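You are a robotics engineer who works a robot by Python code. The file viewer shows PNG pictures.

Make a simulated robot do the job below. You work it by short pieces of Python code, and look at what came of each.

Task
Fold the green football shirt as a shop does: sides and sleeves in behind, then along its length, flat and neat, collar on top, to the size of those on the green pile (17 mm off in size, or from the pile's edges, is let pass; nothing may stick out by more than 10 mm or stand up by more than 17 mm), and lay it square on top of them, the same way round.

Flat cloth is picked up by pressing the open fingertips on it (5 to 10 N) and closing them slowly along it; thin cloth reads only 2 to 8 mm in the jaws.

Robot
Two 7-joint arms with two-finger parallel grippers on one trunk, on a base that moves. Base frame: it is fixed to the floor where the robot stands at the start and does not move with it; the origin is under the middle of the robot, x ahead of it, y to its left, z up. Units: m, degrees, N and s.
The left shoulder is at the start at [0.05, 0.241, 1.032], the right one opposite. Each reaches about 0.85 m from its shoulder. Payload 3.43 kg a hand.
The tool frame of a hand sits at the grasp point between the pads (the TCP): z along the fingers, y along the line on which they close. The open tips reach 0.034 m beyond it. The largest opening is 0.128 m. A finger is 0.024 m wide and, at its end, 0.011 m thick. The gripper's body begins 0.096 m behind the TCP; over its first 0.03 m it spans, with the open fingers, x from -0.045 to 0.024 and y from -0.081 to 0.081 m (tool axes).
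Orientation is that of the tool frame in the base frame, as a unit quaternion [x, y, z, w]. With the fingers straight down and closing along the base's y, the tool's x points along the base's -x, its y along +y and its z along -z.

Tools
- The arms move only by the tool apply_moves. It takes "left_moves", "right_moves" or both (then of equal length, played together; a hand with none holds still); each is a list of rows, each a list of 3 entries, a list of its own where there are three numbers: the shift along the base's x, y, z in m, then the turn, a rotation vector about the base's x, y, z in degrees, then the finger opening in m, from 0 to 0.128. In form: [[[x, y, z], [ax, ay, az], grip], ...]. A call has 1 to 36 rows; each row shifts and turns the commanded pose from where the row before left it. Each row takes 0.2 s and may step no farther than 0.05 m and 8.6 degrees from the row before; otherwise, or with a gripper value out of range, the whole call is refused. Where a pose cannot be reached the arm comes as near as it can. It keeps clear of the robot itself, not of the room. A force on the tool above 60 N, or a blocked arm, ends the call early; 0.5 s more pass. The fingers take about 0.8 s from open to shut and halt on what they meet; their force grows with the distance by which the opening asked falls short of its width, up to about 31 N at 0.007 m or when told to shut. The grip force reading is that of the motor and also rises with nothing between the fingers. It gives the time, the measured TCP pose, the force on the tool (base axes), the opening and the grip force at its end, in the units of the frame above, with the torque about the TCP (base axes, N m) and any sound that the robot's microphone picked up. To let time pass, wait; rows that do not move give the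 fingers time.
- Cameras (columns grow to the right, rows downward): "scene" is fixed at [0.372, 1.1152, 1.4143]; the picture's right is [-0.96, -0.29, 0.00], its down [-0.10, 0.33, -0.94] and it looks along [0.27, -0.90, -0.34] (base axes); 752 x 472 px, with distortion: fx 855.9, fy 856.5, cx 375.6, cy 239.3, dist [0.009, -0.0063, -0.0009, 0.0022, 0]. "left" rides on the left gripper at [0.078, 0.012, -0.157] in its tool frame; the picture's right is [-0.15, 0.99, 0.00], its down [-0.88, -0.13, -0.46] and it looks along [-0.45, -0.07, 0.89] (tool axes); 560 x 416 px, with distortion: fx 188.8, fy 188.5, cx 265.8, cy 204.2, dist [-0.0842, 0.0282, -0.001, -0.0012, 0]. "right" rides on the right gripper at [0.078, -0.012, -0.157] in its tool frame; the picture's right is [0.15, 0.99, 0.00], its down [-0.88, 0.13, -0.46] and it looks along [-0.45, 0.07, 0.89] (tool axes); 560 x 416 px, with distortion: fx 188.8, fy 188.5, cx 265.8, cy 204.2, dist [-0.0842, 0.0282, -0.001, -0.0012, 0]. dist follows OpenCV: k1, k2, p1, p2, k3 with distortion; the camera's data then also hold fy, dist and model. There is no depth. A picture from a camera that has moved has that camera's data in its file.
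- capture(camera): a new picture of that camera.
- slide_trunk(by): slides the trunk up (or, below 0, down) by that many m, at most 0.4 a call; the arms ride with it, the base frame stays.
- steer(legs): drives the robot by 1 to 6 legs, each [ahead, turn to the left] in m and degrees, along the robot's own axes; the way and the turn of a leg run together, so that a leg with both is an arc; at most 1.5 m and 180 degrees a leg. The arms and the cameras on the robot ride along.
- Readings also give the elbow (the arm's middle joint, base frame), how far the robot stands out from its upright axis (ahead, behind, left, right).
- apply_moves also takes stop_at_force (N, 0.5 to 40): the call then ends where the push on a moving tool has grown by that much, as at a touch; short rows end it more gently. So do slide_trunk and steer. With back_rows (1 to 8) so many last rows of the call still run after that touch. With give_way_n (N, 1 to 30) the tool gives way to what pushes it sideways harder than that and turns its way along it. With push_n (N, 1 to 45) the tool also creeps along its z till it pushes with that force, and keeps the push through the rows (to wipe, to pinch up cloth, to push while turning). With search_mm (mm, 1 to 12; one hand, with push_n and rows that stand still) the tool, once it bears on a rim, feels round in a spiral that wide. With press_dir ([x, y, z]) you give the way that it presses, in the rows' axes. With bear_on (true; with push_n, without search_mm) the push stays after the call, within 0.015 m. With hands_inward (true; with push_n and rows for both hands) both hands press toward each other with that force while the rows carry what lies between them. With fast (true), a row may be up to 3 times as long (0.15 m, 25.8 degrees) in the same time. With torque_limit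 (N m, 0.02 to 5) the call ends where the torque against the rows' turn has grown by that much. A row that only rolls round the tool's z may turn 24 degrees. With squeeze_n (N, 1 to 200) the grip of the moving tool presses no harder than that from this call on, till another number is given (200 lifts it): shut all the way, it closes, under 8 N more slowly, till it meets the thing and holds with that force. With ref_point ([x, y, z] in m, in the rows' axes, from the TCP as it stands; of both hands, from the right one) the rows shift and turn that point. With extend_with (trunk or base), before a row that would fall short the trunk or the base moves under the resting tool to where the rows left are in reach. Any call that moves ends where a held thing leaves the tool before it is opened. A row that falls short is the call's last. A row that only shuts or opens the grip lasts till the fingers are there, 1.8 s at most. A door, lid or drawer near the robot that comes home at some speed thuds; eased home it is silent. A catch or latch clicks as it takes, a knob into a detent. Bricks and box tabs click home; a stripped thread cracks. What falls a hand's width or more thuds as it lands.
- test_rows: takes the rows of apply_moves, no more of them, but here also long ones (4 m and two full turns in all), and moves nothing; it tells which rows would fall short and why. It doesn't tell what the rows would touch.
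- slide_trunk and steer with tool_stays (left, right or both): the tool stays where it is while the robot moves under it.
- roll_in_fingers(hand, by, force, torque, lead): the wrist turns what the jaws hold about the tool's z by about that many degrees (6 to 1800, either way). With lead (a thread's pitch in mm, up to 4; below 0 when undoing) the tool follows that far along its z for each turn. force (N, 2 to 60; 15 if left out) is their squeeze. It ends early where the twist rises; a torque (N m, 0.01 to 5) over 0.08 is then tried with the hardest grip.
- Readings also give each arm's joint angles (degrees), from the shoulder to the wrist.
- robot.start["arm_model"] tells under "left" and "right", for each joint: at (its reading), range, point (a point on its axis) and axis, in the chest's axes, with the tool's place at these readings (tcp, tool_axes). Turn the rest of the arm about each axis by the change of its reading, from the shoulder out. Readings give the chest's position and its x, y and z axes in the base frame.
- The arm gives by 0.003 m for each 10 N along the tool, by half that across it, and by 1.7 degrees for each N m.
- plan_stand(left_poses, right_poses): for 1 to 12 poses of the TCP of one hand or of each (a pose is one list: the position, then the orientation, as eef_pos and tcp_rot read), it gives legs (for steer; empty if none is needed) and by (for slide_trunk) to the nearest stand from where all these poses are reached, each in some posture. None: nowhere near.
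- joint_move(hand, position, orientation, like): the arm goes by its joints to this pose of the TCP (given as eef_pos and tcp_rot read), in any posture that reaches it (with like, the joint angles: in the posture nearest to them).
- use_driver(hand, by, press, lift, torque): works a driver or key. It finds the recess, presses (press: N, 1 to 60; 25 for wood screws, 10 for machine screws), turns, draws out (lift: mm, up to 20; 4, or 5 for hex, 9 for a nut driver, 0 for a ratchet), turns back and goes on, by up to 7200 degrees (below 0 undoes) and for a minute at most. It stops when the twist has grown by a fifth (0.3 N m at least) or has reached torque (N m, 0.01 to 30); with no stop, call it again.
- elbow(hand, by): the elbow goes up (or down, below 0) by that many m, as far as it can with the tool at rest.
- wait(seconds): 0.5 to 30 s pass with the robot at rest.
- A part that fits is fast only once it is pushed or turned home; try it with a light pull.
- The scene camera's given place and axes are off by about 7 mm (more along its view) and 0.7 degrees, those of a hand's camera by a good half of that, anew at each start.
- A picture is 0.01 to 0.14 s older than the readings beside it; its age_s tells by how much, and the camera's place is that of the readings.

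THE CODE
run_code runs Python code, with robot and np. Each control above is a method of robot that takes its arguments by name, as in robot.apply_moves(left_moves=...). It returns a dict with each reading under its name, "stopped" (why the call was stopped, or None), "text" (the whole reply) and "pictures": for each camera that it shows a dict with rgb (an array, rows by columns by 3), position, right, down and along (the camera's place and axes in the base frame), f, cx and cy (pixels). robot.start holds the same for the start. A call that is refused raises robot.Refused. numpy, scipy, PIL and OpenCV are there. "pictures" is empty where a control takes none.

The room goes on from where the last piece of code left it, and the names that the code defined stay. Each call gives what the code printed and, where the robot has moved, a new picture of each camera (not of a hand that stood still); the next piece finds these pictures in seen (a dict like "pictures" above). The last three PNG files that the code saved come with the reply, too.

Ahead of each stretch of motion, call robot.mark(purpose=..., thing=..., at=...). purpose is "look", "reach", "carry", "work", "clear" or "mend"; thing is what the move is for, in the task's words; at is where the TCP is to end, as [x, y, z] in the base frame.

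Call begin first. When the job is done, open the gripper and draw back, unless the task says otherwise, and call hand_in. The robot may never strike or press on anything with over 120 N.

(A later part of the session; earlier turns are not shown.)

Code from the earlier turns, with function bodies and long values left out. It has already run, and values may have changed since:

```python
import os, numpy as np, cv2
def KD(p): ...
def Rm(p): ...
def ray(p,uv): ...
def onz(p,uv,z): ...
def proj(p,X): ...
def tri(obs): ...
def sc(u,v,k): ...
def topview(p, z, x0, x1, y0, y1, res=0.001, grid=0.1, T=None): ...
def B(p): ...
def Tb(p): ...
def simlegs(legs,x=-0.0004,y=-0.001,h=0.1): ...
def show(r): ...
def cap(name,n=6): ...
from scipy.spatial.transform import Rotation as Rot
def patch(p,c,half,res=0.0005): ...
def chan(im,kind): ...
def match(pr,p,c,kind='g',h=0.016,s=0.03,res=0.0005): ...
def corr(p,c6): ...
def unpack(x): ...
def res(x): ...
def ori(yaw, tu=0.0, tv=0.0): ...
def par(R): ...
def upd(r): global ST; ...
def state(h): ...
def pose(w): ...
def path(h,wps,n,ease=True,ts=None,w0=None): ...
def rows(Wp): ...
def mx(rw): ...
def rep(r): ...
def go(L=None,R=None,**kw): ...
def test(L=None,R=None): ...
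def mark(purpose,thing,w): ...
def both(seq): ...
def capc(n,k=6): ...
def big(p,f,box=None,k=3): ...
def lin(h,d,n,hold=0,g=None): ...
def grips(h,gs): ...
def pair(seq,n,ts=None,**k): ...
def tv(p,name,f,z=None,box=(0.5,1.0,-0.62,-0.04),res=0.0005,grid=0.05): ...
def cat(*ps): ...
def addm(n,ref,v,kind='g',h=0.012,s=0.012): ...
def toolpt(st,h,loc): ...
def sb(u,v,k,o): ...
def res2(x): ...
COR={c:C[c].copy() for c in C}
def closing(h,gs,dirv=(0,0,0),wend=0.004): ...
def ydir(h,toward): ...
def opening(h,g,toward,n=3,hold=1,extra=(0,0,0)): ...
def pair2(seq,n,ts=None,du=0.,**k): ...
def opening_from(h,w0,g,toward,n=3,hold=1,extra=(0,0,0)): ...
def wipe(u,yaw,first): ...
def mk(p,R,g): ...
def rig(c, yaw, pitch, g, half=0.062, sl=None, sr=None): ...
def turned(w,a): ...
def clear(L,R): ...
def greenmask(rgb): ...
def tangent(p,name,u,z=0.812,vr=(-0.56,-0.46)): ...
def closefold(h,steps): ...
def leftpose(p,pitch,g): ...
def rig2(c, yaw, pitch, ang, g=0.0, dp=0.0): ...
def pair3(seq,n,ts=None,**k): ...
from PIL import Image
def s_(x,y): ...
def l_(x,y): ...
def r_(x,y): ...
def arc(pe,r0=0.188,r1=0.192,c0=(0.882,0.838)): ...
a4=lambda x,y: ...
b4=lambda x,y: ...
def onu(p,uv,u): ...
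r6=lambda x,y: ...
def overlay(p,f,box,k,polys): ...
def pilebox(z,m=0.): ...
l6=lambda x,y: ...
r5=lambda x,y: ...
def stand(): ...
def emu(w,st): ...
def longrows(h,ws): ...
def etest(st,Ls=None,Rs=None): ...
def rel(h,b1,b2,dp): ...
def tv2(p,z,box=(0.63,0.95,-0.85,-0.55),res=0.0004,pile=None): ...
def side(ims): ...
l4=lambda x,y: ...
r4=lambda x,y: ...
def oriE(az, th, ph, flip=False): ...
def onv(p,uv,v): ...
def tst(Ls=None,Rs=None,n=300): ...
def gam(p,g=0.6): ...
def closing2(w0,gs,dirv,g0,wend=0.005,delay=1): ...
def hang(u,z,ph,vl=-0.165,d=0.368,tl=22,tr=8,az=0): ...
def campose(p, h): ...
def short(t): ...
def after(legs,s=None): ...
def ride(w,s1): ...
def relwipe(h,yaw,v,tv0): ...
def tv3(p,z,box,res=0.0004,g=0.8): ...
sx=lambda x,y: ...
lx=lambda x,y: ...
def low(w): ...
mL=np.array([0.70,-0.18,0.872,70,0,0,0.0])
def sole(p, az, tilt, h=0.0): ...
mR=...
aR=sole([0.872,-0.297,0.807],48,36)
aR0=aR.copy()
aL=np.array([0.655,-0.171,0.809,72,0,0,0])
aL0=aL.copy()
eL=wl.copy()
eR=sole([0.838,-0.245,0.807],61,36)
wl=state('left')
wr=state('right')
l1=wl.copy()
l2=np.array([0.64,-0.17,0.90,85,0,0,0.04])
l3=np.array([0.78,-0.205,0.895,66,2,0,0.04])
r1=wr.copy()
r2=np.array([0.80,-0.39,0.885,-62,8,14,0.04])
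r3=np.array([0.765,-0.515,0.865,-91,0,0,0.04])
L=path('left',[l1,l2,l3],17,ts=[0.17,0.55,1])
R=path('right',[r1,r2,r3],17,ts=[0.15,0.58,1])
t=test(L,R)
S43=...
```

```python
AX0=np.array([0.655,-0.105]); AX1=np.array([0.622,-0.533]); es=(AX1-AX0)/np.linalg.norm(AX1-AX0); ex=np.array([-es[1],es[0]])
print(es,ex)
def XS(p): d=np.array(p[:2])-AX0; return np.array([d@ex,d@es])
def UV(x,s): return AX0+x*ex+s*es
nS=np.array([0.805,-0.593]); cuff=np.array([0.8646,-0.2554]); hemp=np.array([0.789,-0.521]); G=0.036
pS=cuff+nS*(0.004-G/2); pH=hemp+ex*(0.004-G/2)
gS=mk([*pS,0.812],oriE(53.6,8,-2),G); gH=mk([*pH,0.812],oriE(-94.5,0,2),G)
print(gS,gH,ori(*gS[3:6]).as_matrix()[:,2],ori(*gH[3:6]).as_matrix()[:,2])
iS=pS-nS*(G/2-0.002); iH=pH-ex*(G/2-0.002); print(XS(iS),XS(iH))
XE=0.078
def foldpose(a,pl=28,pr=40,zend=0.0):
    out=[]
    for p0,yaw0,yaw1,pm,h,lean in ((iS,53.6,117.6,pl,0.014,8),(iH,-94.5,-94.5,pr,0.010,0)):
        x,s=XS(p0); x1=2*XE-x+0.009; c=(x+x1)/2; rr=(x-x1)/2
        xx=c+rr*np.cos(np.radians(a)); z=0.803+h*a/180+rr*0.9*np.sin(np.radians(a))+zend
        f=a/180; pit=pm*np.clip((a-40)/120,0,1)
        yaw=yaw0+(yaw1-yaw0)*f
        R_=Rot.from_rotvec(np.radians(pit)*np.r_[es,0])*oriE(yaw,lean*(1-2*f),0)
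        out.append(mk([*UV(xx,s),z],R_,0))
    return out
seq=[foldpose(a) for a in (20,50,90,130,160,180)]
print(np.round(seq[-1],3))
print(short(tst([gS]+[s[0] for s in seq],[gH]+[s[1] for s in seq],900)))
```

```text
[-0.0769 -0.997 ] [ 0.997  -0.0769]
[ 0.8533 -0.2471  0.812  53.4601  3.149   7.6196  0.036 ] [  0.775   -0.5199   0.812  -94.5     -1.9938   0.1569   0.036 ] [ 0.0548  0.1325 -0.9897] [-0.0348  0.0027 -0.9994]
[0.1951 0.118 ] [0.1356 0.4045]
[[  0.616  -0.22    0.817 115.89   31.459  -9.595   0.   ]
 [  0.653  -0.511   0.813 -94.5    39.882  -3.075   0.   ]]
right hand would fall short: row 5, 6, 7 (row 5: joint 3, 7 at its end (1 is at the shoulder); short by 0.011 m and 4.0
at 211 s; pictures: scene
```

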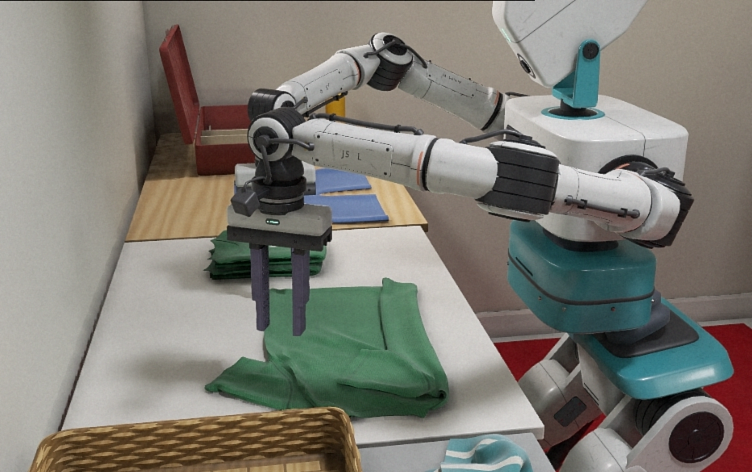

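```python
def foldpose(a,pl=28,pr=40,zend=0.0,lr=0):
    out=[]
    for p0,yaw0,yaw1,pm,h,l0,l1 in ((iS,53.6,117.6,pl,0.014,8,-4),(iH,-94.5,-94.5,pr,0.010,0,lr)):
        x,s=XS(p0); x1=2*XE-x+0.009; c=(x+x1)/2; rr=(x-x1)/2
        xx=c+rr*np.cos(np.radians(a)); z=0.803+h*a/180+rr*0.9*np.sin(np.radians(a))+zend
        f=a/180; pit=pm*np.clip((a-40)/120,0,1)
        yaw=yaw0+(yaw1-yaw0)*f
        R_=Rot.from_rotvec(np.radians(pit)*np.r_[es,0])*oriE(yaw,l0+(l1-l0)*f,0)
        out.append(mk([*UV(xx,s),z],R_,0))
    return out
for pr,lr in [(35,-8),(30,-8),(30,0),(25,0),(35,8),(40,-12)]:
    seq=[foldpose(a,30,pr,lr=lr) for a in (20,50,90,130,160,180)]
    print(pr,lr,short(tst([gS]+[s[0] for s in seq],[gH]+[s[1] for s in seq],900)))
```

```text
35 -8 left hand would fall short: row 7 (row 7: joint 4 at its end (1 is at the shoulder); short by 0.009 m and 2.0 degrees | right hand would fall short: row 5, 6, 7 (row 5: joint 3, 7 at its end (1 is at the shoulder); short by 0.006 m and 2.0 
30 -8 left hand would fall short: row 7 (row 7: joint 4 at its end (1 is at the shoulder); short by 0.009 m and 2.0 degrees | right hand would fall short: row 6 (row 6: joint 6, 7 at its end (1 is at the shoulder); short by 0.015 m and 4.0 degree
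30 0 left hand would fall short: row 7 (row 7: joint 4 at its end (1 is at the shoulder); short by 0.009 m and 2.0 degrees | right hand would fall short: row 6, 7 (row 6: joint 3, 7 at its end (1 is at the shoulder); short by 0.018 m and 5.0 deg
25 0 left hand would fall short: row 7 (row 7: joint 4 at its end (1 is at the shoulder); short by 0.009 m and 2.0 degrees | right hand would fall short: row 6, 7 (row 6: joint 3, 7 at its end (1 is at the shoulder); short by 0.004 m and 1.0 deg
35 8 left hand would fall short: row 7 (row 7: joint 4 at its end (1 is at the shoulder); short by 0.009 m and 2.0 degrees | right hand would fall short: row 6, 7 (row 6: the arm would meet the robot's body; short by 0.023 m and 7.0 degrees
40 -12 left hand would fall short: row 7 (row 7: joint 4 at its end (1 is at the shoulder); short by 0.009 m and 2.0 degrees
at 211 s; pictures: scene
```

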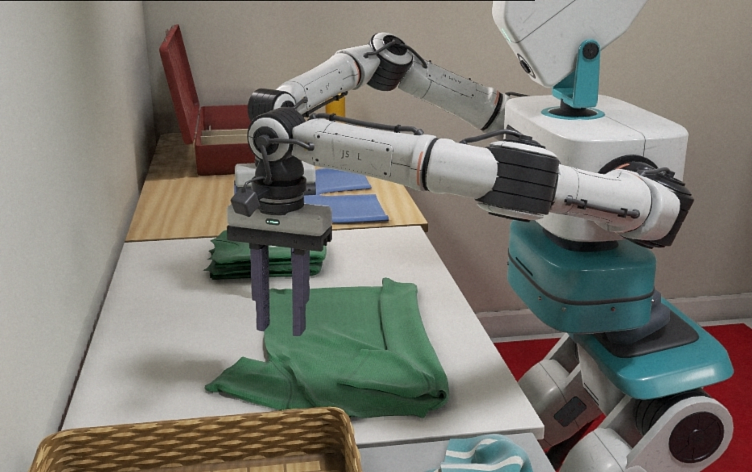

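```python
def foldpose(a,pl=26,pr=40,zend=0.0,lr=0):
    out=[]
    for p0,yaw0,yaw1,pm,h,l0,l1 in ((iS,53.6,117.6,pl,0.014,8,-2),(iH,85.5,85.5,pr,0.010,0,lr)):
        x,s=XS(p0); x1=2*XE-x+0.009; c=(x+x1)/2; rr=(x-x1)/2
        xx=c+rr*np.cos(np.radians(a)); z=0.803+h*a/180+rr*0.9*np.sin(np.radians(a))+zend
        f=a/180; pit=pm*np.clip((a-40)/120,0,1)
        yaw=yaw0+(yaw1-yaw0)*f
        R_=Rot.from_rotvec(np.radians(pit)*np.r_[es,0])*oriE(yaw,l0+(l1-l0)*f,0)
        out.append(mk([*UV(xx,s),z],R_,0))
    return out
gH=mk([*pH,0.812],oriE(85.5,0,-2),G); wr=state('right'); q1=wr.copy(); q1[3]=-5; q2=wr.copy(); q2[3]=85.5
print(gH)
for pr,lr in [(40,0),(35,0),(35,8),(30,8)]:
    seq=[foldpose(a,26,pr,lr=lr) for a in (20,50,90,130,160,180)]
    print(pr,lr,short(tst([state('left'),state('left'),gS]+[s[0] for s in seq],[q1,q2,gH]+[s[1] for s in seq],900)))
```

```text
[ 0.775  -0.5199  0.812  85.5    -1.9938  0.1569  0.036 ]
40 0 every row is in reach
35 0 every row is in reach
35 8 every row is in reach
30 8 every row is in reach
at 211 s; pictures: scene
```

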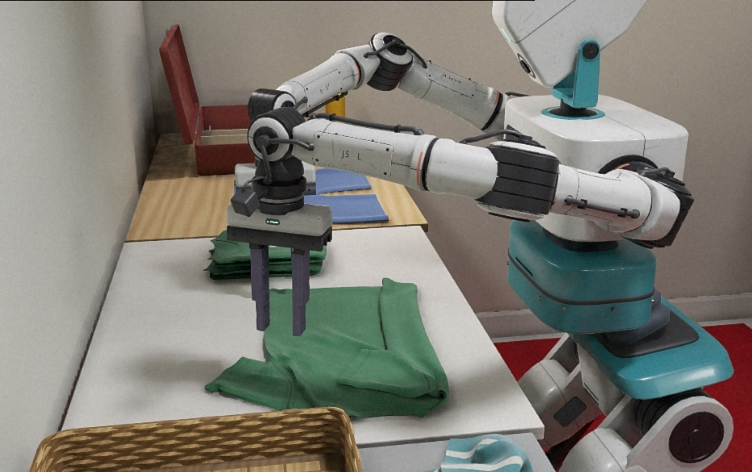

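```python
m=np.array([0.773,-0.519,0.835,70,-1.5,0,G]); aS=gS.copy(); aS[2]+=0.022; aS[0]-=0.003
R=path('right',[m,gH],26,ts=[0.87,1]); L=path('left',[aS,gS],26,ts=[0.8,1])
t=test(L,R); print(mx(rows(L)),mx(rows(R)),round(clear(L,R),3),R[0])
if 'every row' in t['text'] and mx(rows(R))[1]<8.6:
    mark('reach','green football shirt',L[-1])
    r=go(L,R)
    L44=cap('left',4); R44=cap('right',4)
    side([Image.fromarray(gam(p,0.8)['rgb'][120:260,190:350]).resize((800,700),Image.BICUBIC) for p in (L44,R44)]).save('t.png')
    Lc,Rc=corr(L44,COR['left']),corr(R44,COR['right'])
    side([tv3(Lc,0.804,(0.78,0.92,-0.32,-0.18),res=0.0002),tv3(Rc,0.803,(0.70,0.84,-0.58,-0.44),res=0.0002)]).save('t2.png')
```

```text
every row is in reach
(np.float64(0.0074), np.float64(1.31)) (np.float64(0.0084), np.float64(9.68)) 0.087 [  0.7651  -0.514    0.8627 -90.8049  -0.2185   0.1338   0.04  ]
at 211 s; pictures: scene
```

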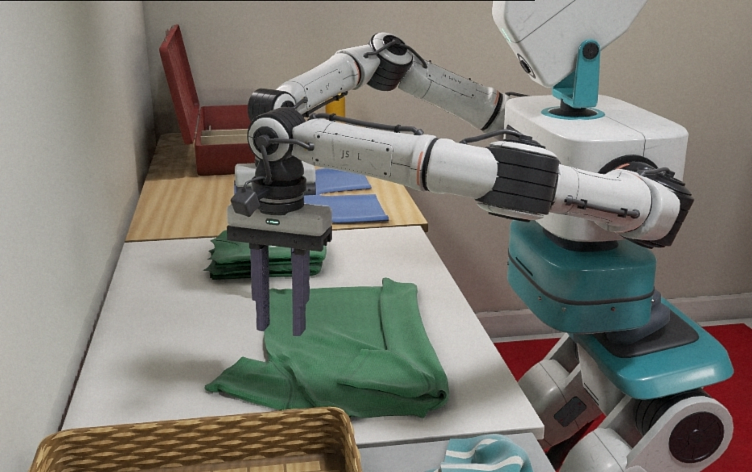

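```python
R=path('right',[m,gH],26,ts=[0.87,1]); R[:,3]=path('right',[gH],26)[:,3] if False else -90.8+(85.5+90.8)*np.interp(np.arange(27),[0,1,2,23,24,25,26],[0,0.02,0.06,0.955,0.988,1,1])
t=test(L,R); print(mx(rows(L)),mx(rows(R)),round(clear(L,R),3))
if 'every row' in t['text'] and mx(rows(R))[1]<8.6:
    mark('reach','green football shirt',L[-1])
    r=go(L,R)
    L44=cap('left',4); R44=cap('right',4)
    side([Image.fromarray(gam(p,0.8)['rgb'][120:260,190:350]).resize((800,700),Image.BICUBIC) for p in (L44,R44)]).save('t.png')
    Lc,Rc=corr(L44,COR['left']),corr(R44,COR['right'])
    side([tv3(Lc,0.804,(0.78,0.92,-0.32,-0.18),res=0.0002),tv3(Rc,0.803,(0.70,0.84,-0.58,-0.44),res=0.0002)]).save('t2.png')
```

```text
every row is in reach
(np.float64(0.0074), np.float64(1.31)) (np.float64(0.0084), np.float64(7.52)) 0.087
stopped None t 216.6 base [0.3891, -0.3262, 27.4] chest z 1.0324
  left [ 0.8534 -0.2472  0.8121] [53.5  3.   7.4] F [0.2 0.  0.6] w 0.0369 gf 0.1 q [99.6, 9.9, -105.8, 37.6, 99.0, -89.4, -102.0] elb [ 0.56 -0.18  1.08]
  right [ 0.7748 -0.5201  0.8119] [85.6 -1.8 -0.1] F [-1.5 -0.1  1.1] w 0.0369 gf 0.0 q [103.2, 11.3, -104.9, 60.7, -71.5, 87.1, -36.5] elb [ 0.57 -0.73  1.1 ]
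  >> ["left joints allow a turn about the tool's z of: [70.0, -270.0]", "right joints allow a turn about the tool's z of: [220.0, -130.0]"]
at 217 s; pictures: scene, right, left, t.png, t2.png
```

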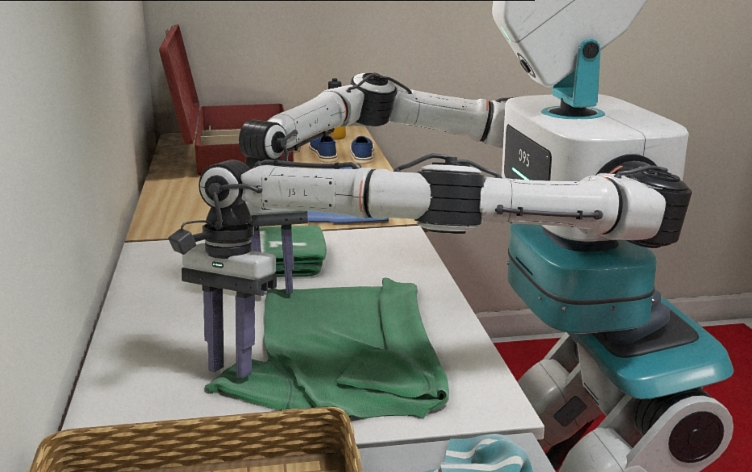

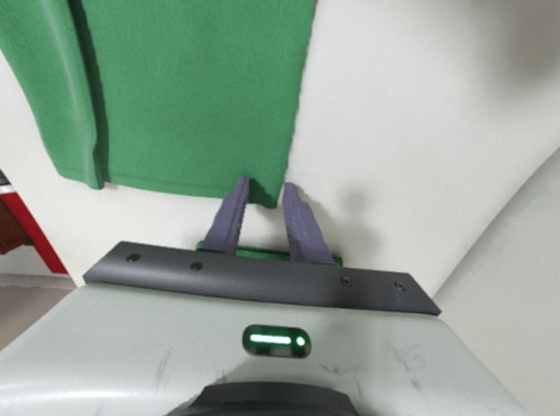

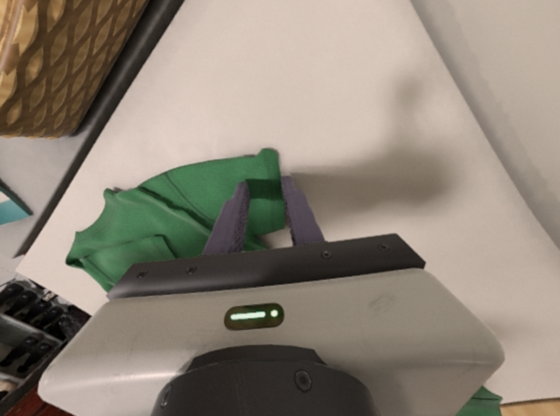

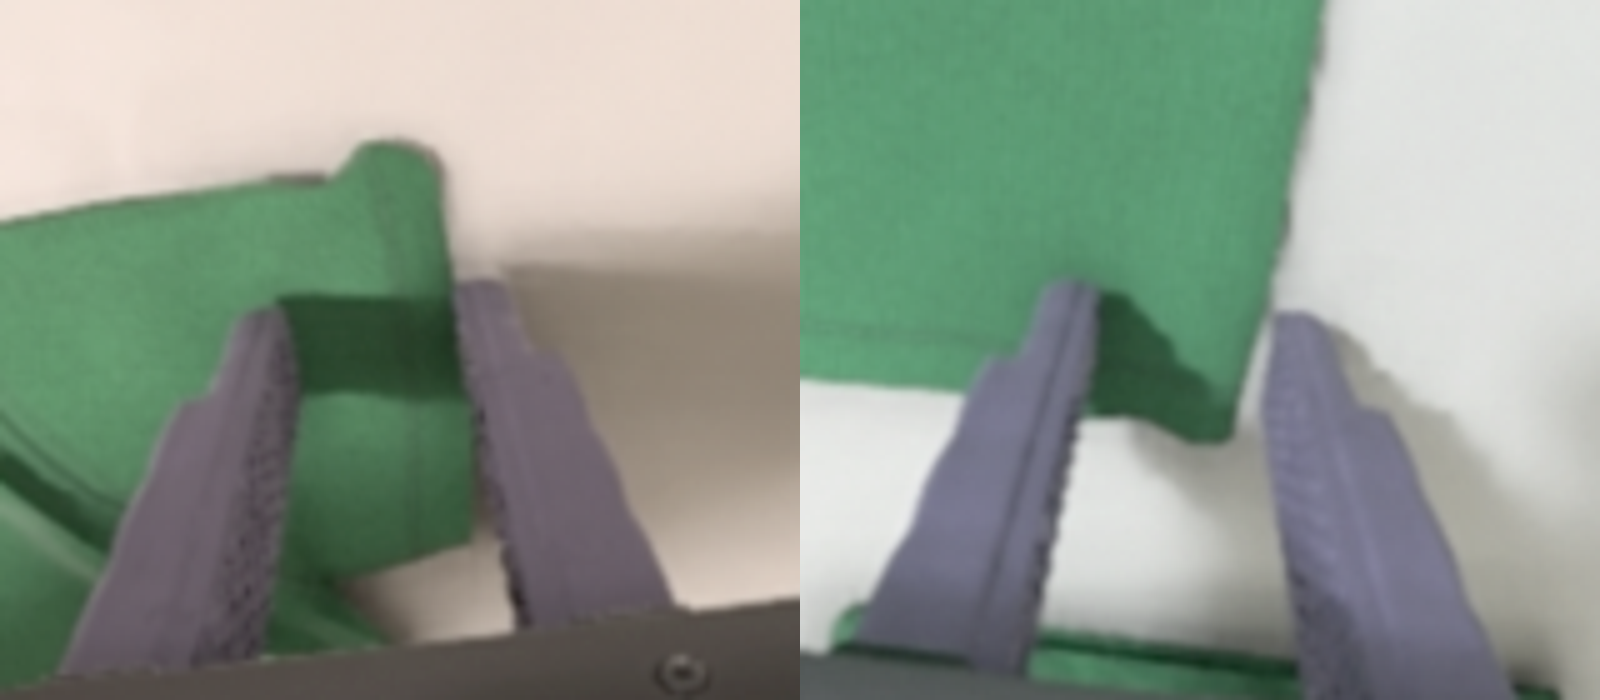

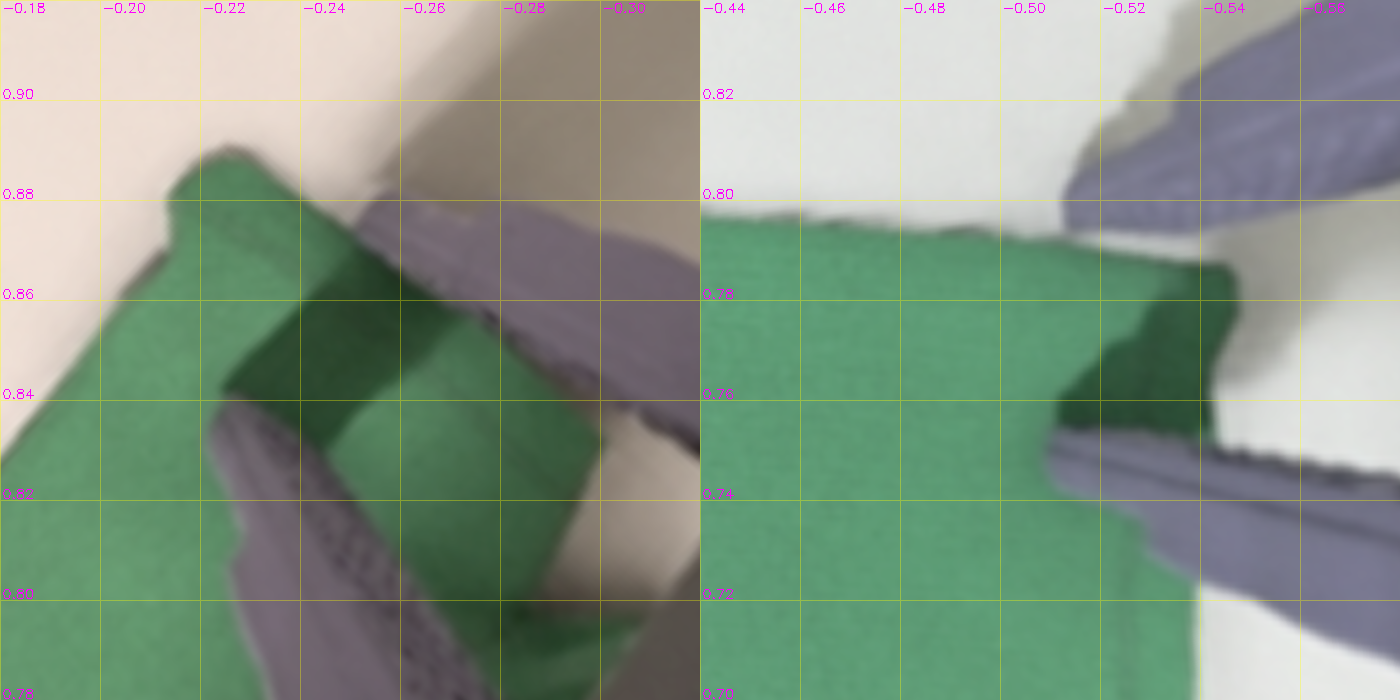

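```python
wl=state('left'); wr=state('right'); dl=wl.copy(); dl[:2]+=nS*0.0025; dl[2]=0.806; dr=wr.copy(); dr[2]=0.806
gs=[G,G,G,0.031,0.026,0.021,0.017,0.013,0,0,0,0]
L=cat(path('left',[dl],2),closing2(dl,gs,np.r_[-nS,0],G)); R=cat(path('right',[dr],2),closing2(dr,gs,np.r_[-ex,0],G))
mark('reach','green football shirt',L[-1])
r=go(L,R,push_n=7,press_dir=[0,0,-1])
L45=cap('left',4); R45=cap('right',4)
side([Image.fromarray(gam(p,0.8)['rgb'][120:260,190:350]).resize((800,700),Image.BICUBIC) for p in (L45,R45)]).save('t.png')
```

```text
stopped None t 220.0 base [0.3892, -0.3263, 27.3] chest z 1.0324
  left [ 0.8437 -0.2401  0.8026] [53.5  3.5  7.3] F [ 1.1 -0.9  6.3] w 0.0049 gf 6.3 q [99.6, 14.4, -105.4, 45.7, 97.7, -87.7, -98.5] elb [ 0.55 -0.15  1.08]
  right [ 0.7605 -0.5188  0.8022] [85.3 -1.4 -0.1] F [ 2.9 -2.   7. ] w 0.0036 gf 3.4 q [103.0, 13.2, -105.2, 66.5, -72.4, 85.2, -32.7] elb [ 0.57 -0.74  1.1 ]
  >> ["left joints allow a turn about the tool's z of: [70.0, -270.0]", "right joints allow a turn about the tool's z of: [220.0, -140.0]"]
at 221 s; pictures: scene, right, left, t.png
```

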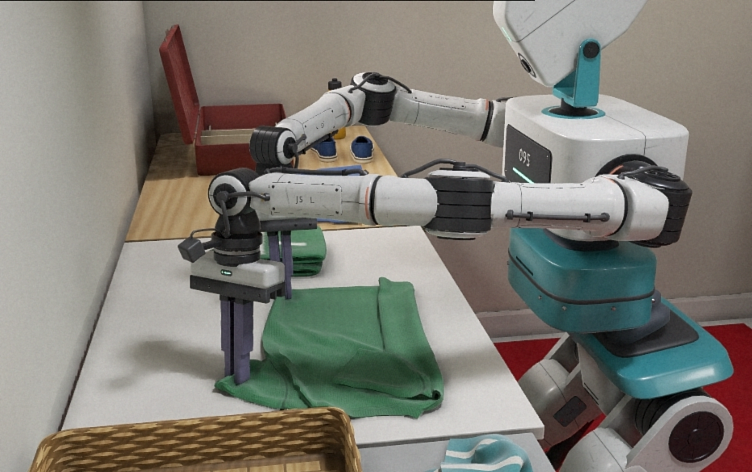

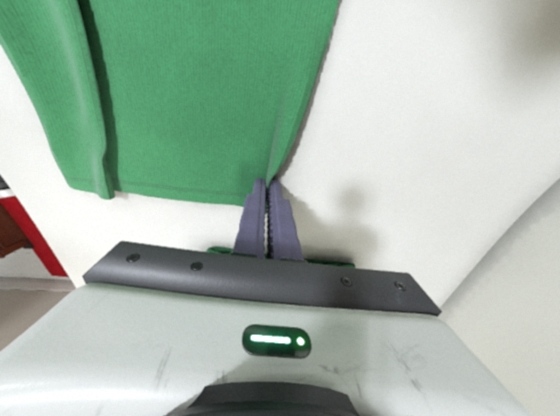

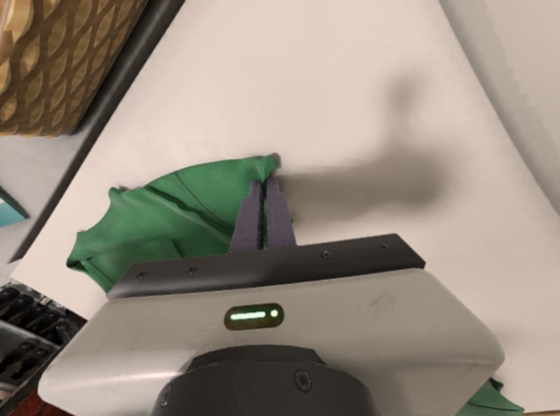

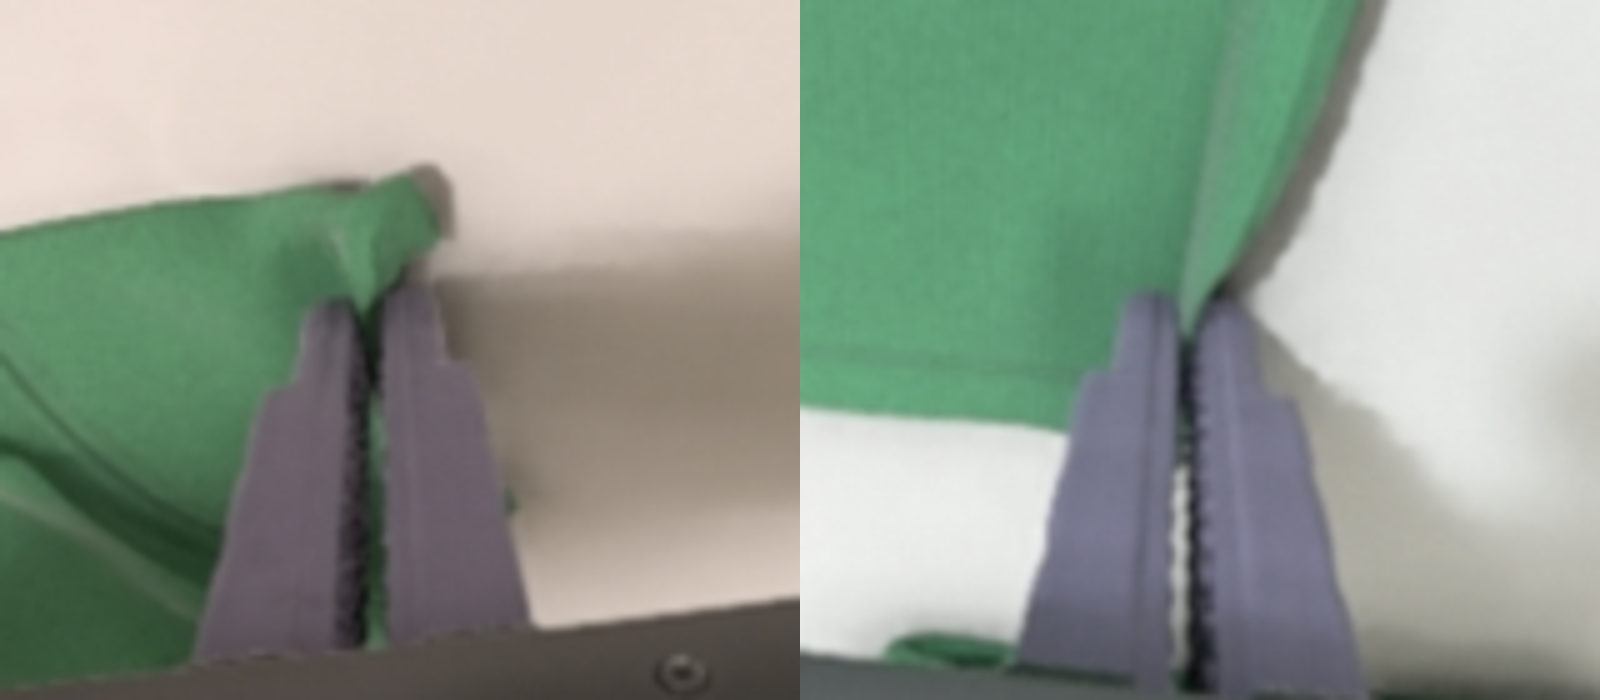

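```python
S45=cap('scene',4)
def near_edge(p,z=0.806,vs=np.arange(-0.18,-0.53,-0.04),lo=0.49,hi=0.9,far=False):
    out=[]
    for v in vs:
        us=np.arange(lo,hi,0.0005); uv=proj(p,[B([u,v,z]) for u in us])
        from scipy.ndimage import map_coordinates
        c=np.stack([map_coordinates(p['rgb'][...,k].astype(float),[uv[:,1],uv[:,0]],order=1) for k in range(3)],1)
        gg=(c[:,1]-c[:,0])/(c[:,1]+c[:,0]+1)>0.09
        idx=np.where(gg)[0]; out.append(np.nan if len(idx)==0 else us[idx[-1 if far else 0]])
    return np.round(out,4)
e0=near_edge(corr(S43,COR['scene'])); e1=near_edge(corr(S45,COR['scene'])); print(e0,e1,np.round(e1-e0,4))
sh=np.array([np.nanmean((e1-e0)[:3]),np.nanmean((e1-e0)[-3:])]); print(sh)
def fp(a,**k):
    l,r_=foldpose(a,**k); l[0]+=sh[0]*a/180*2; r_[0]+=sh[1]*a/180*2; 
    return l,r_
seq=[fp(a,pl=26,pr=38) for a in (18,50,90,125,155)]
L=path('left',[s[0] for s in seq],22,ts=[20,50,90,125,155]); R=path('right',[s[1] for s in seq],22,ts=[20,50,90,125,155])
t=test(L,R); print(mx(rows(L)),mx(rows(R)),round(clear(L,R),3),L[-1],R[-1])
if 'every row' in t['text']:
    mark('work','green football shirt',L[-1])
    r=go(L,R)
    S46=cap('scene',4); L46=cap('left',4); R46=cap('right',4)
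    Sc,Lc,Rc=corr(S46,COR['scene']),corr(L46,COR['left']),corr(R46,COR['right'])
    big(S46,'s.png',(230,260,480,430),5); tv(S46,'scene','t.png',box=(0.5,0.85,-0.62,-0.04),res=0.0006)
    print(near_edge(Sc),near_edge(Sc,far=True))
```

```text
[0.553  0.5515 0.5515 0.552  0.551  0.5485 0.5445 0.539  0.531 ] [0.559  0.557  0.555  0.5545 0.553  0.55   0.5465 0.5425 0.536 ] [0.006  0.0055 0.0035 0.0025 0.002  0.0015 0.002  0.0035 0.005 ]
[0.005  0.0035]
every row is in reach
(np.float64(0.017), np.float64(3.48)) (np.float64(0.009), np.float64(2.91)) 0.096 [  0.6351  -0.2211   0.8579 108.5869  25.0367  -2.5126   0.    ] [ 0.6642 -0.5109  0.8318 85.5    36.3089 -2.7995  0.    ]
stopped None t 228.6 base [0.3891, -0.3262, 27.4] chest z 1.0321
  left [ 0.634  -0.22    0.8531] [108.3  24.5  -2.8] F [-0.2 -0.6  1.2] w 0.0047 gf 5.7 q [117.6, 65.0, -105.2, 133.7, 83.8, -76.9, -4.0] elb [0.38 0.06 1.1 ]
  right [ 0.6632 -0.5107  0.8281] [85.3 35.9 -2.5] F [-0.8 -1.2  1.3] w 0.0036 gf 3.6 q [119.0, 17.9, -112.5, 126.5, -109.0, 77.9, 27.7] elb [ 0.54 -0.77  1.17]
  >> ["left joints allow a turn about the tool's z of: [160.0, -170.0]", "right joints allow a turn about the tool's z of: [160.0, -210.0]"]
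[0.5595 0.557  0.555  0.555  0.553  0.55   0.6    0.588  0.572 ] [0.736  0.729  0.723  0.7205 0.718  0.7155 0.7135 0.7105 0.708 ]
at 229 s; pictures: scene, right, left, s.png, t.png
```

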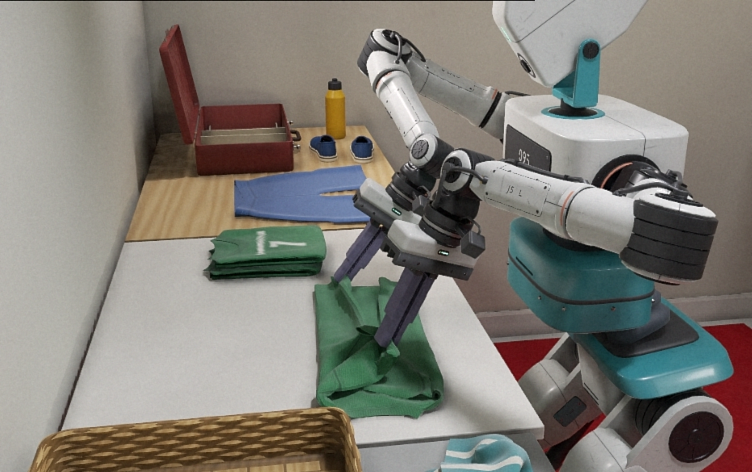

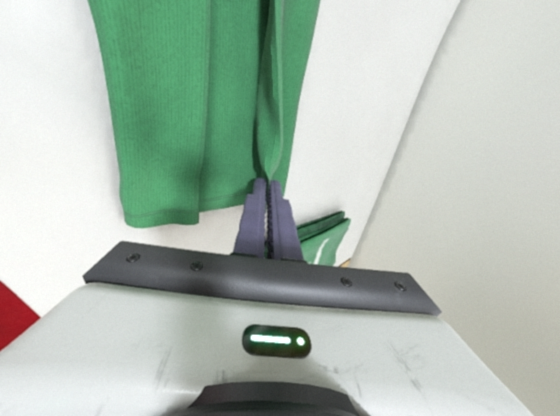

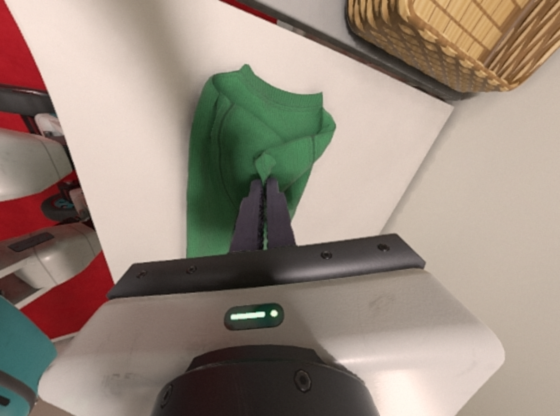

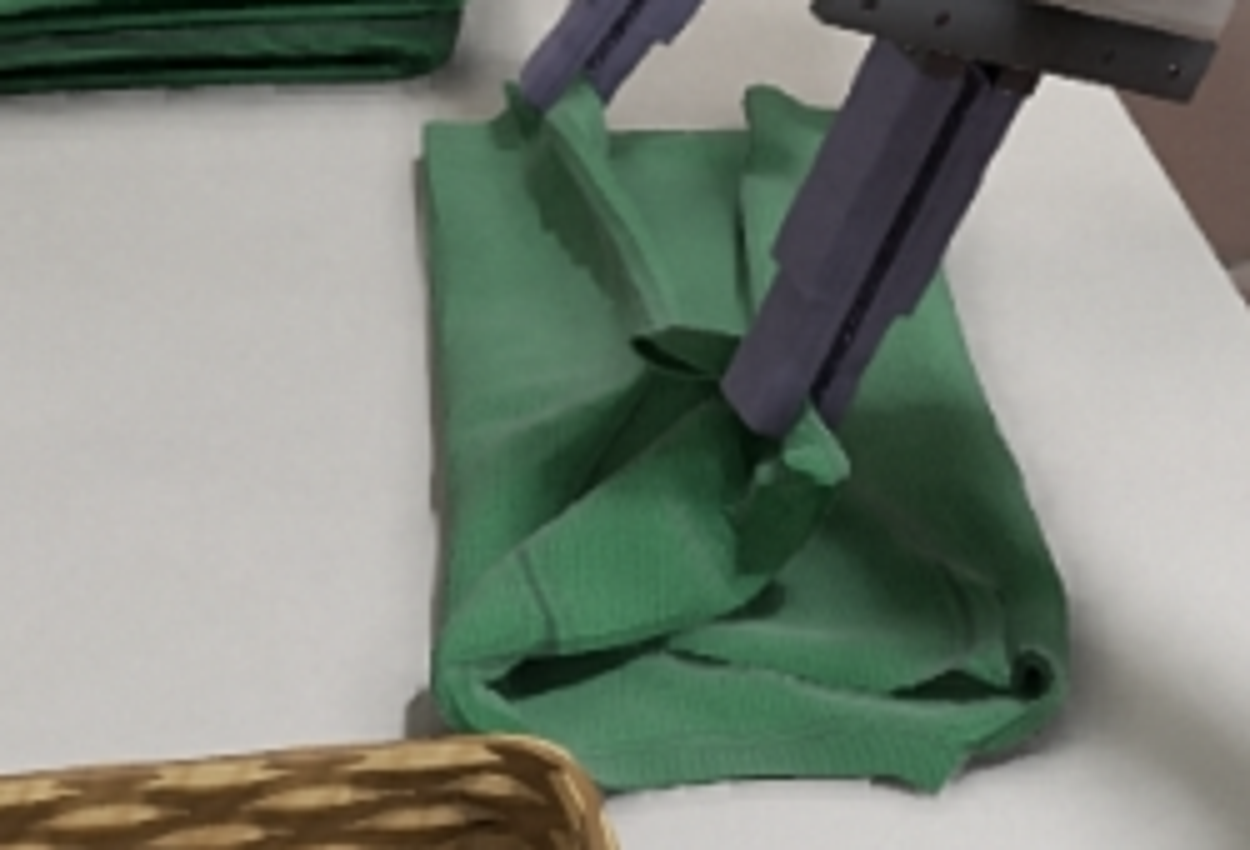

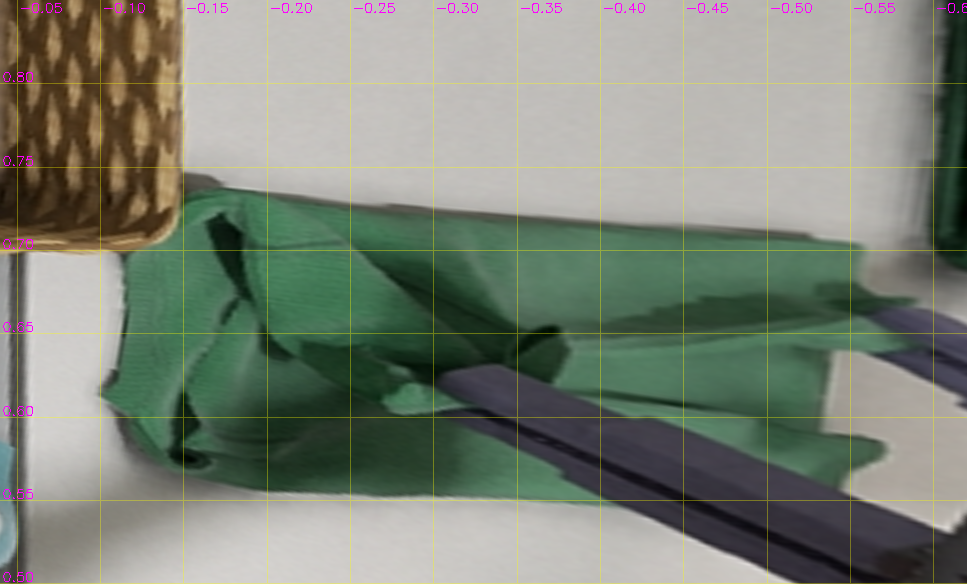

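```python
def setdown(h,p,yaw,pitch,zt,zl,d,length=0.040,g=0.036):
    d=np.array(d,float)   # stroke direction (u,v)
    ax=np.array([d[1],-d[0],0])*-1   # axis such that pitch>0 points the fingers against d
    def O(pi): return Rot.from_rotvec(np.radians(pi)*ax)*oriE(yaw,0,0)
    a=mk([*p,zt],O(pitch),0)
    b=mk([*(np.array(p)+d*0.012),zt+0.002],O(pitch*0.45),g)
    c=mk([*(np.array(p)+d*0.022),zl+0.0025],O(-4),g)
    e=mk([*(np.array(p)+d*(0.014+length)),zl+0.004],O(-8),g)
    f=e.copy(); f[2]+=0.03; f[:2]+=d*0.006
    P=path(h,[a],4); a2=a.copy(); a2[6]=g
    return cat(P,np.array([a,a2]),path(h,[b,c,e,f],15,w0=a2,ts=[0.22,0.46,0.8,1]))
dS=np.array([-np.sin(np.radians(115)),np.cos(np.radians(115))])
L=setdown('left',(0.634,-0.221),115,24,0.820,0.8125,dS); R=setdown('right',(0.663,-0.511),85.5,34,0.816,0.8100,-ex)
print(np.round(L,3)); print(np.round(R,3)); t=test(L,R); print(mx(rows(L)),mx(rows(R)),round(clear(L,R),3))
```

```text
[[  0.634  -0.22    0.853 108.287  24.531  -2.812   0.   ]
 [  0.634  -0.22    0.849 109.211  24.148  -1.029   0.   ]
 [  0.634  -0.22    0.837 111.646  23.14    3.67    0.   ]
 [  0.634  -0.221   0.825 114.08   22.132   8.367   0.   ]
 [  0.634  -0.221   0.82  115.     21.751  10.143   0.   ]
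 [  0.634  -0.221   0.82  115.     21.751  10.143   0.036]
 [  0.633  -0.221   0.82  115.     20.886   9.739   0.036]
 [  0.631  -0.223   0.821 115.     18.291   8.529   0.036]
 [  0.627  -0.224   0.822 115.     14.159   6.603   0.036]
 [  0.623  -0.226   0.822 115.      9.772   4.557   0.036]
 [  0.62   -0.227   0.82  115.      4.662   2.174   0.036]
 [  0.617  -0.229   0.817 115.     -0.482  -0.225   0.036]
 [  0.614  -0.23    0.815 115.     -3.631  -1.693   0.036]
 [  0.608  -0.233   0.815 115.     -5.009  -2.336   0.036]
 [  0.6    -0.237   0.815 115.     -6.117  -2.853   0.036]
 [  0.592  -0.241   0.816 115.     -6.883  -3.21    0.036]
 [  0.586  -0.243   0.816 115.     -7.235  -3.374   0.036]
 [  0.583  -0.245   0.821 115.     -7.25   -3.381   0.036]
 [  0.581  -0.246   0.833 115.     -7.25   -3.381   0.036]
 [  0.58   -0.246   0.843 115.     -7.25   -3.381   0.036]
 [  0.58   -0.246   0.846 115.     -7.25   -3.381   0.036]]
[[ 0.663 -0.511  0.828 85.348 35.912 -2.528  0.   ]
 [ 0.663 -0.511  0.826 85.369 35.635 -2.54   0.   ]
 [ 0.663 -0.511  0.822 85.424 34.905 -2.571  0.   ]
 [ 0.663 -0.511  0.818 85.479 34.175 -2.602  0.   ]
 [ 0.663 -0.511  0.816 85.5   33.899 -2.614  0.   ]
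 [ 0.663 -0.511  0.816 85.5   33.899 -2.614  0.036]
 [ 0.662 -0.511  0.816 85.5   32.5   -2.506  0.036]
 [ 0.659 -0.511  0.817 85.5   28.354 -2.186  0.036]
 [ 0.655 -0.51   0.818 85.5   21.894 -1.688  0.036]
 [ 0.651 -0.51   0.818 85.5   15.23  -1.174  0.036]
 [ 0.648 -0.51   0.817 85.5    7.685 -0.593  0.036]
 [ 0.645 -0.51   0.814 85.5    0.272 -0.021  0.036]
 [ 0.641 -0.509  0.813 85.5   -3.995  0.308  0.036]
 [ 0.635 -0.509  0.813 85.5   -5.552  0.428  0.036]
 [ 0.626 -0.508  0.813 85.5   -6.769  0.522  0.036]
 [ 0.617 -0.507  0.813 85.5   -7.59   0.585  0.036]
 [ 0.61  -0.507  0.814 85.5   -7.961  0.614  0.036]
 [ 0.607 -0.507  0.818 85.5   -7.976  0.615  0.036]
 [ 0.604 -0.506  0.831 85.5   -7.976  0.615  0.036]
 [ 0.603 -0.506  0.841 85.5   -7.976  0.615  0.036]
 [ 0.603 -0.506  0.844 85.5   -7.976  0.615  0.036]]
every row is in reach
(np.float64(0.0129), np.float64(5.68)) (np.float64(0.0129), np.float64(7.57)) 0.086
at 229 s; pictures: scene
```

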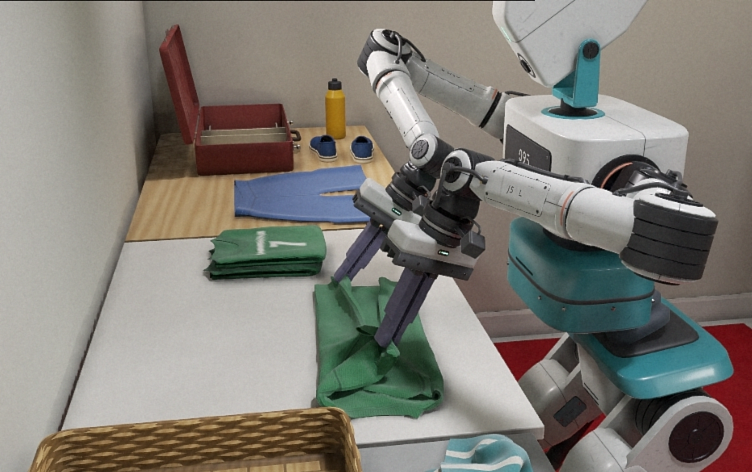

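```python
def setdown(h,p,yaw,pitch,zt,zl,d,length=0.044,g=0.026):
    d=np.array(d,float); ax=np.array([-d[1],d[0],0])
    def O(pi): return Rot.from_rotvec(np.radians(pi)*ax)*oriE(yaw,0,0)
    a=mk([*p,zt],O(pitch),0)
    b=mk([*(np.array(p)+d*0.008),zt+0.003],O(pitch*0.45),g)
    c=mk([*(np.array(p)+d*0.017),zl+0.0025],O(-4),g)
    e=mk([*(np.array(p)+d*length),zl+0.0035],O(-10),g)
    P=path(h,[a],4); a2=a.copy(); a2[6]=g; a2[2]+=0.002
    return cat(P,np.array([a,a2]),path(h,[b,c,e],13,w0=a2,ts=[0.28,0.58,1]))
L=setdown('left',(0.634,-0.221),115,24,0.820,0.8125,dS); R=setdown('right',(0.663,-0.511),85.5,34,0.816,0.8100,-ex)
t=test(L,R); print(mx(rows(L)),mx(rows(R)),round(clear(L,R),3))
if 'every row' in t['text']:
    mark('work','green football shirt',L[-1])
    r=go(L,R)
    S47=cap('scene',4); L47=cap('left',4); R47=cap('right',4)
    Sc,Lc,Rc=corr(S47,COR['scene']),corr(L47,COR['left']),corr(R47,COR['right'])
    big(S47,'s.png',(260,260,480,430),5); side([Image.fromarray(gam(p,0.8)['rgb'][40:260,150:390]).resize((840,770),Image.BICUBIC) for p in (L47,R47)]).save('t.png')
    print(near_edge(Sc),near_edge(Sc,far=True))
```

```text
every row is in reach
(np.float64(0.0125), np.float64(5.44)) (np.float64(0.0062), np.float64(7.21)) 0.086
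stopped None t 232.6 base [0.3891, -0.3263, 27.4] chest z 1.0324
  left [ 0.594  -0.2395  0.8152] [115.2  -9.2  -4.2] F [-0.6  1.2 -0.4] w 0.0255 gf 0.0 q [108.5, 50.7, -104.1, 109.2, 111.0, -88.5, -10.4] elb [0.45 0.01 1.1 ]
  right [ 0.6193 -0.5076  0.8134] [85.8 -9.7  0.5] F [0.4 0.7 1. ] w 0.0257 gf 0.1 q [107.5, 21.5, -103.6, 95.2, -64.9, 84.4, -14.4] elb [ 0.56 -0.79  1.12]
  >> ["left joints allow a turn about the tool's z of: [160.0, -190.0]", "right joints allow a turn about the tool's z of: [210.0, -160.0]"]
[0.5595 0.556  0.5545 0.5535 0.574  0.5695 0.564  0.559  0.5535] [0.735  0.7285 0.7235 0.7205 0.718  0.7155 0.712  0.7085 0.7035]
at 233 s; pictures: scene, right, left, s.png, t.png
```

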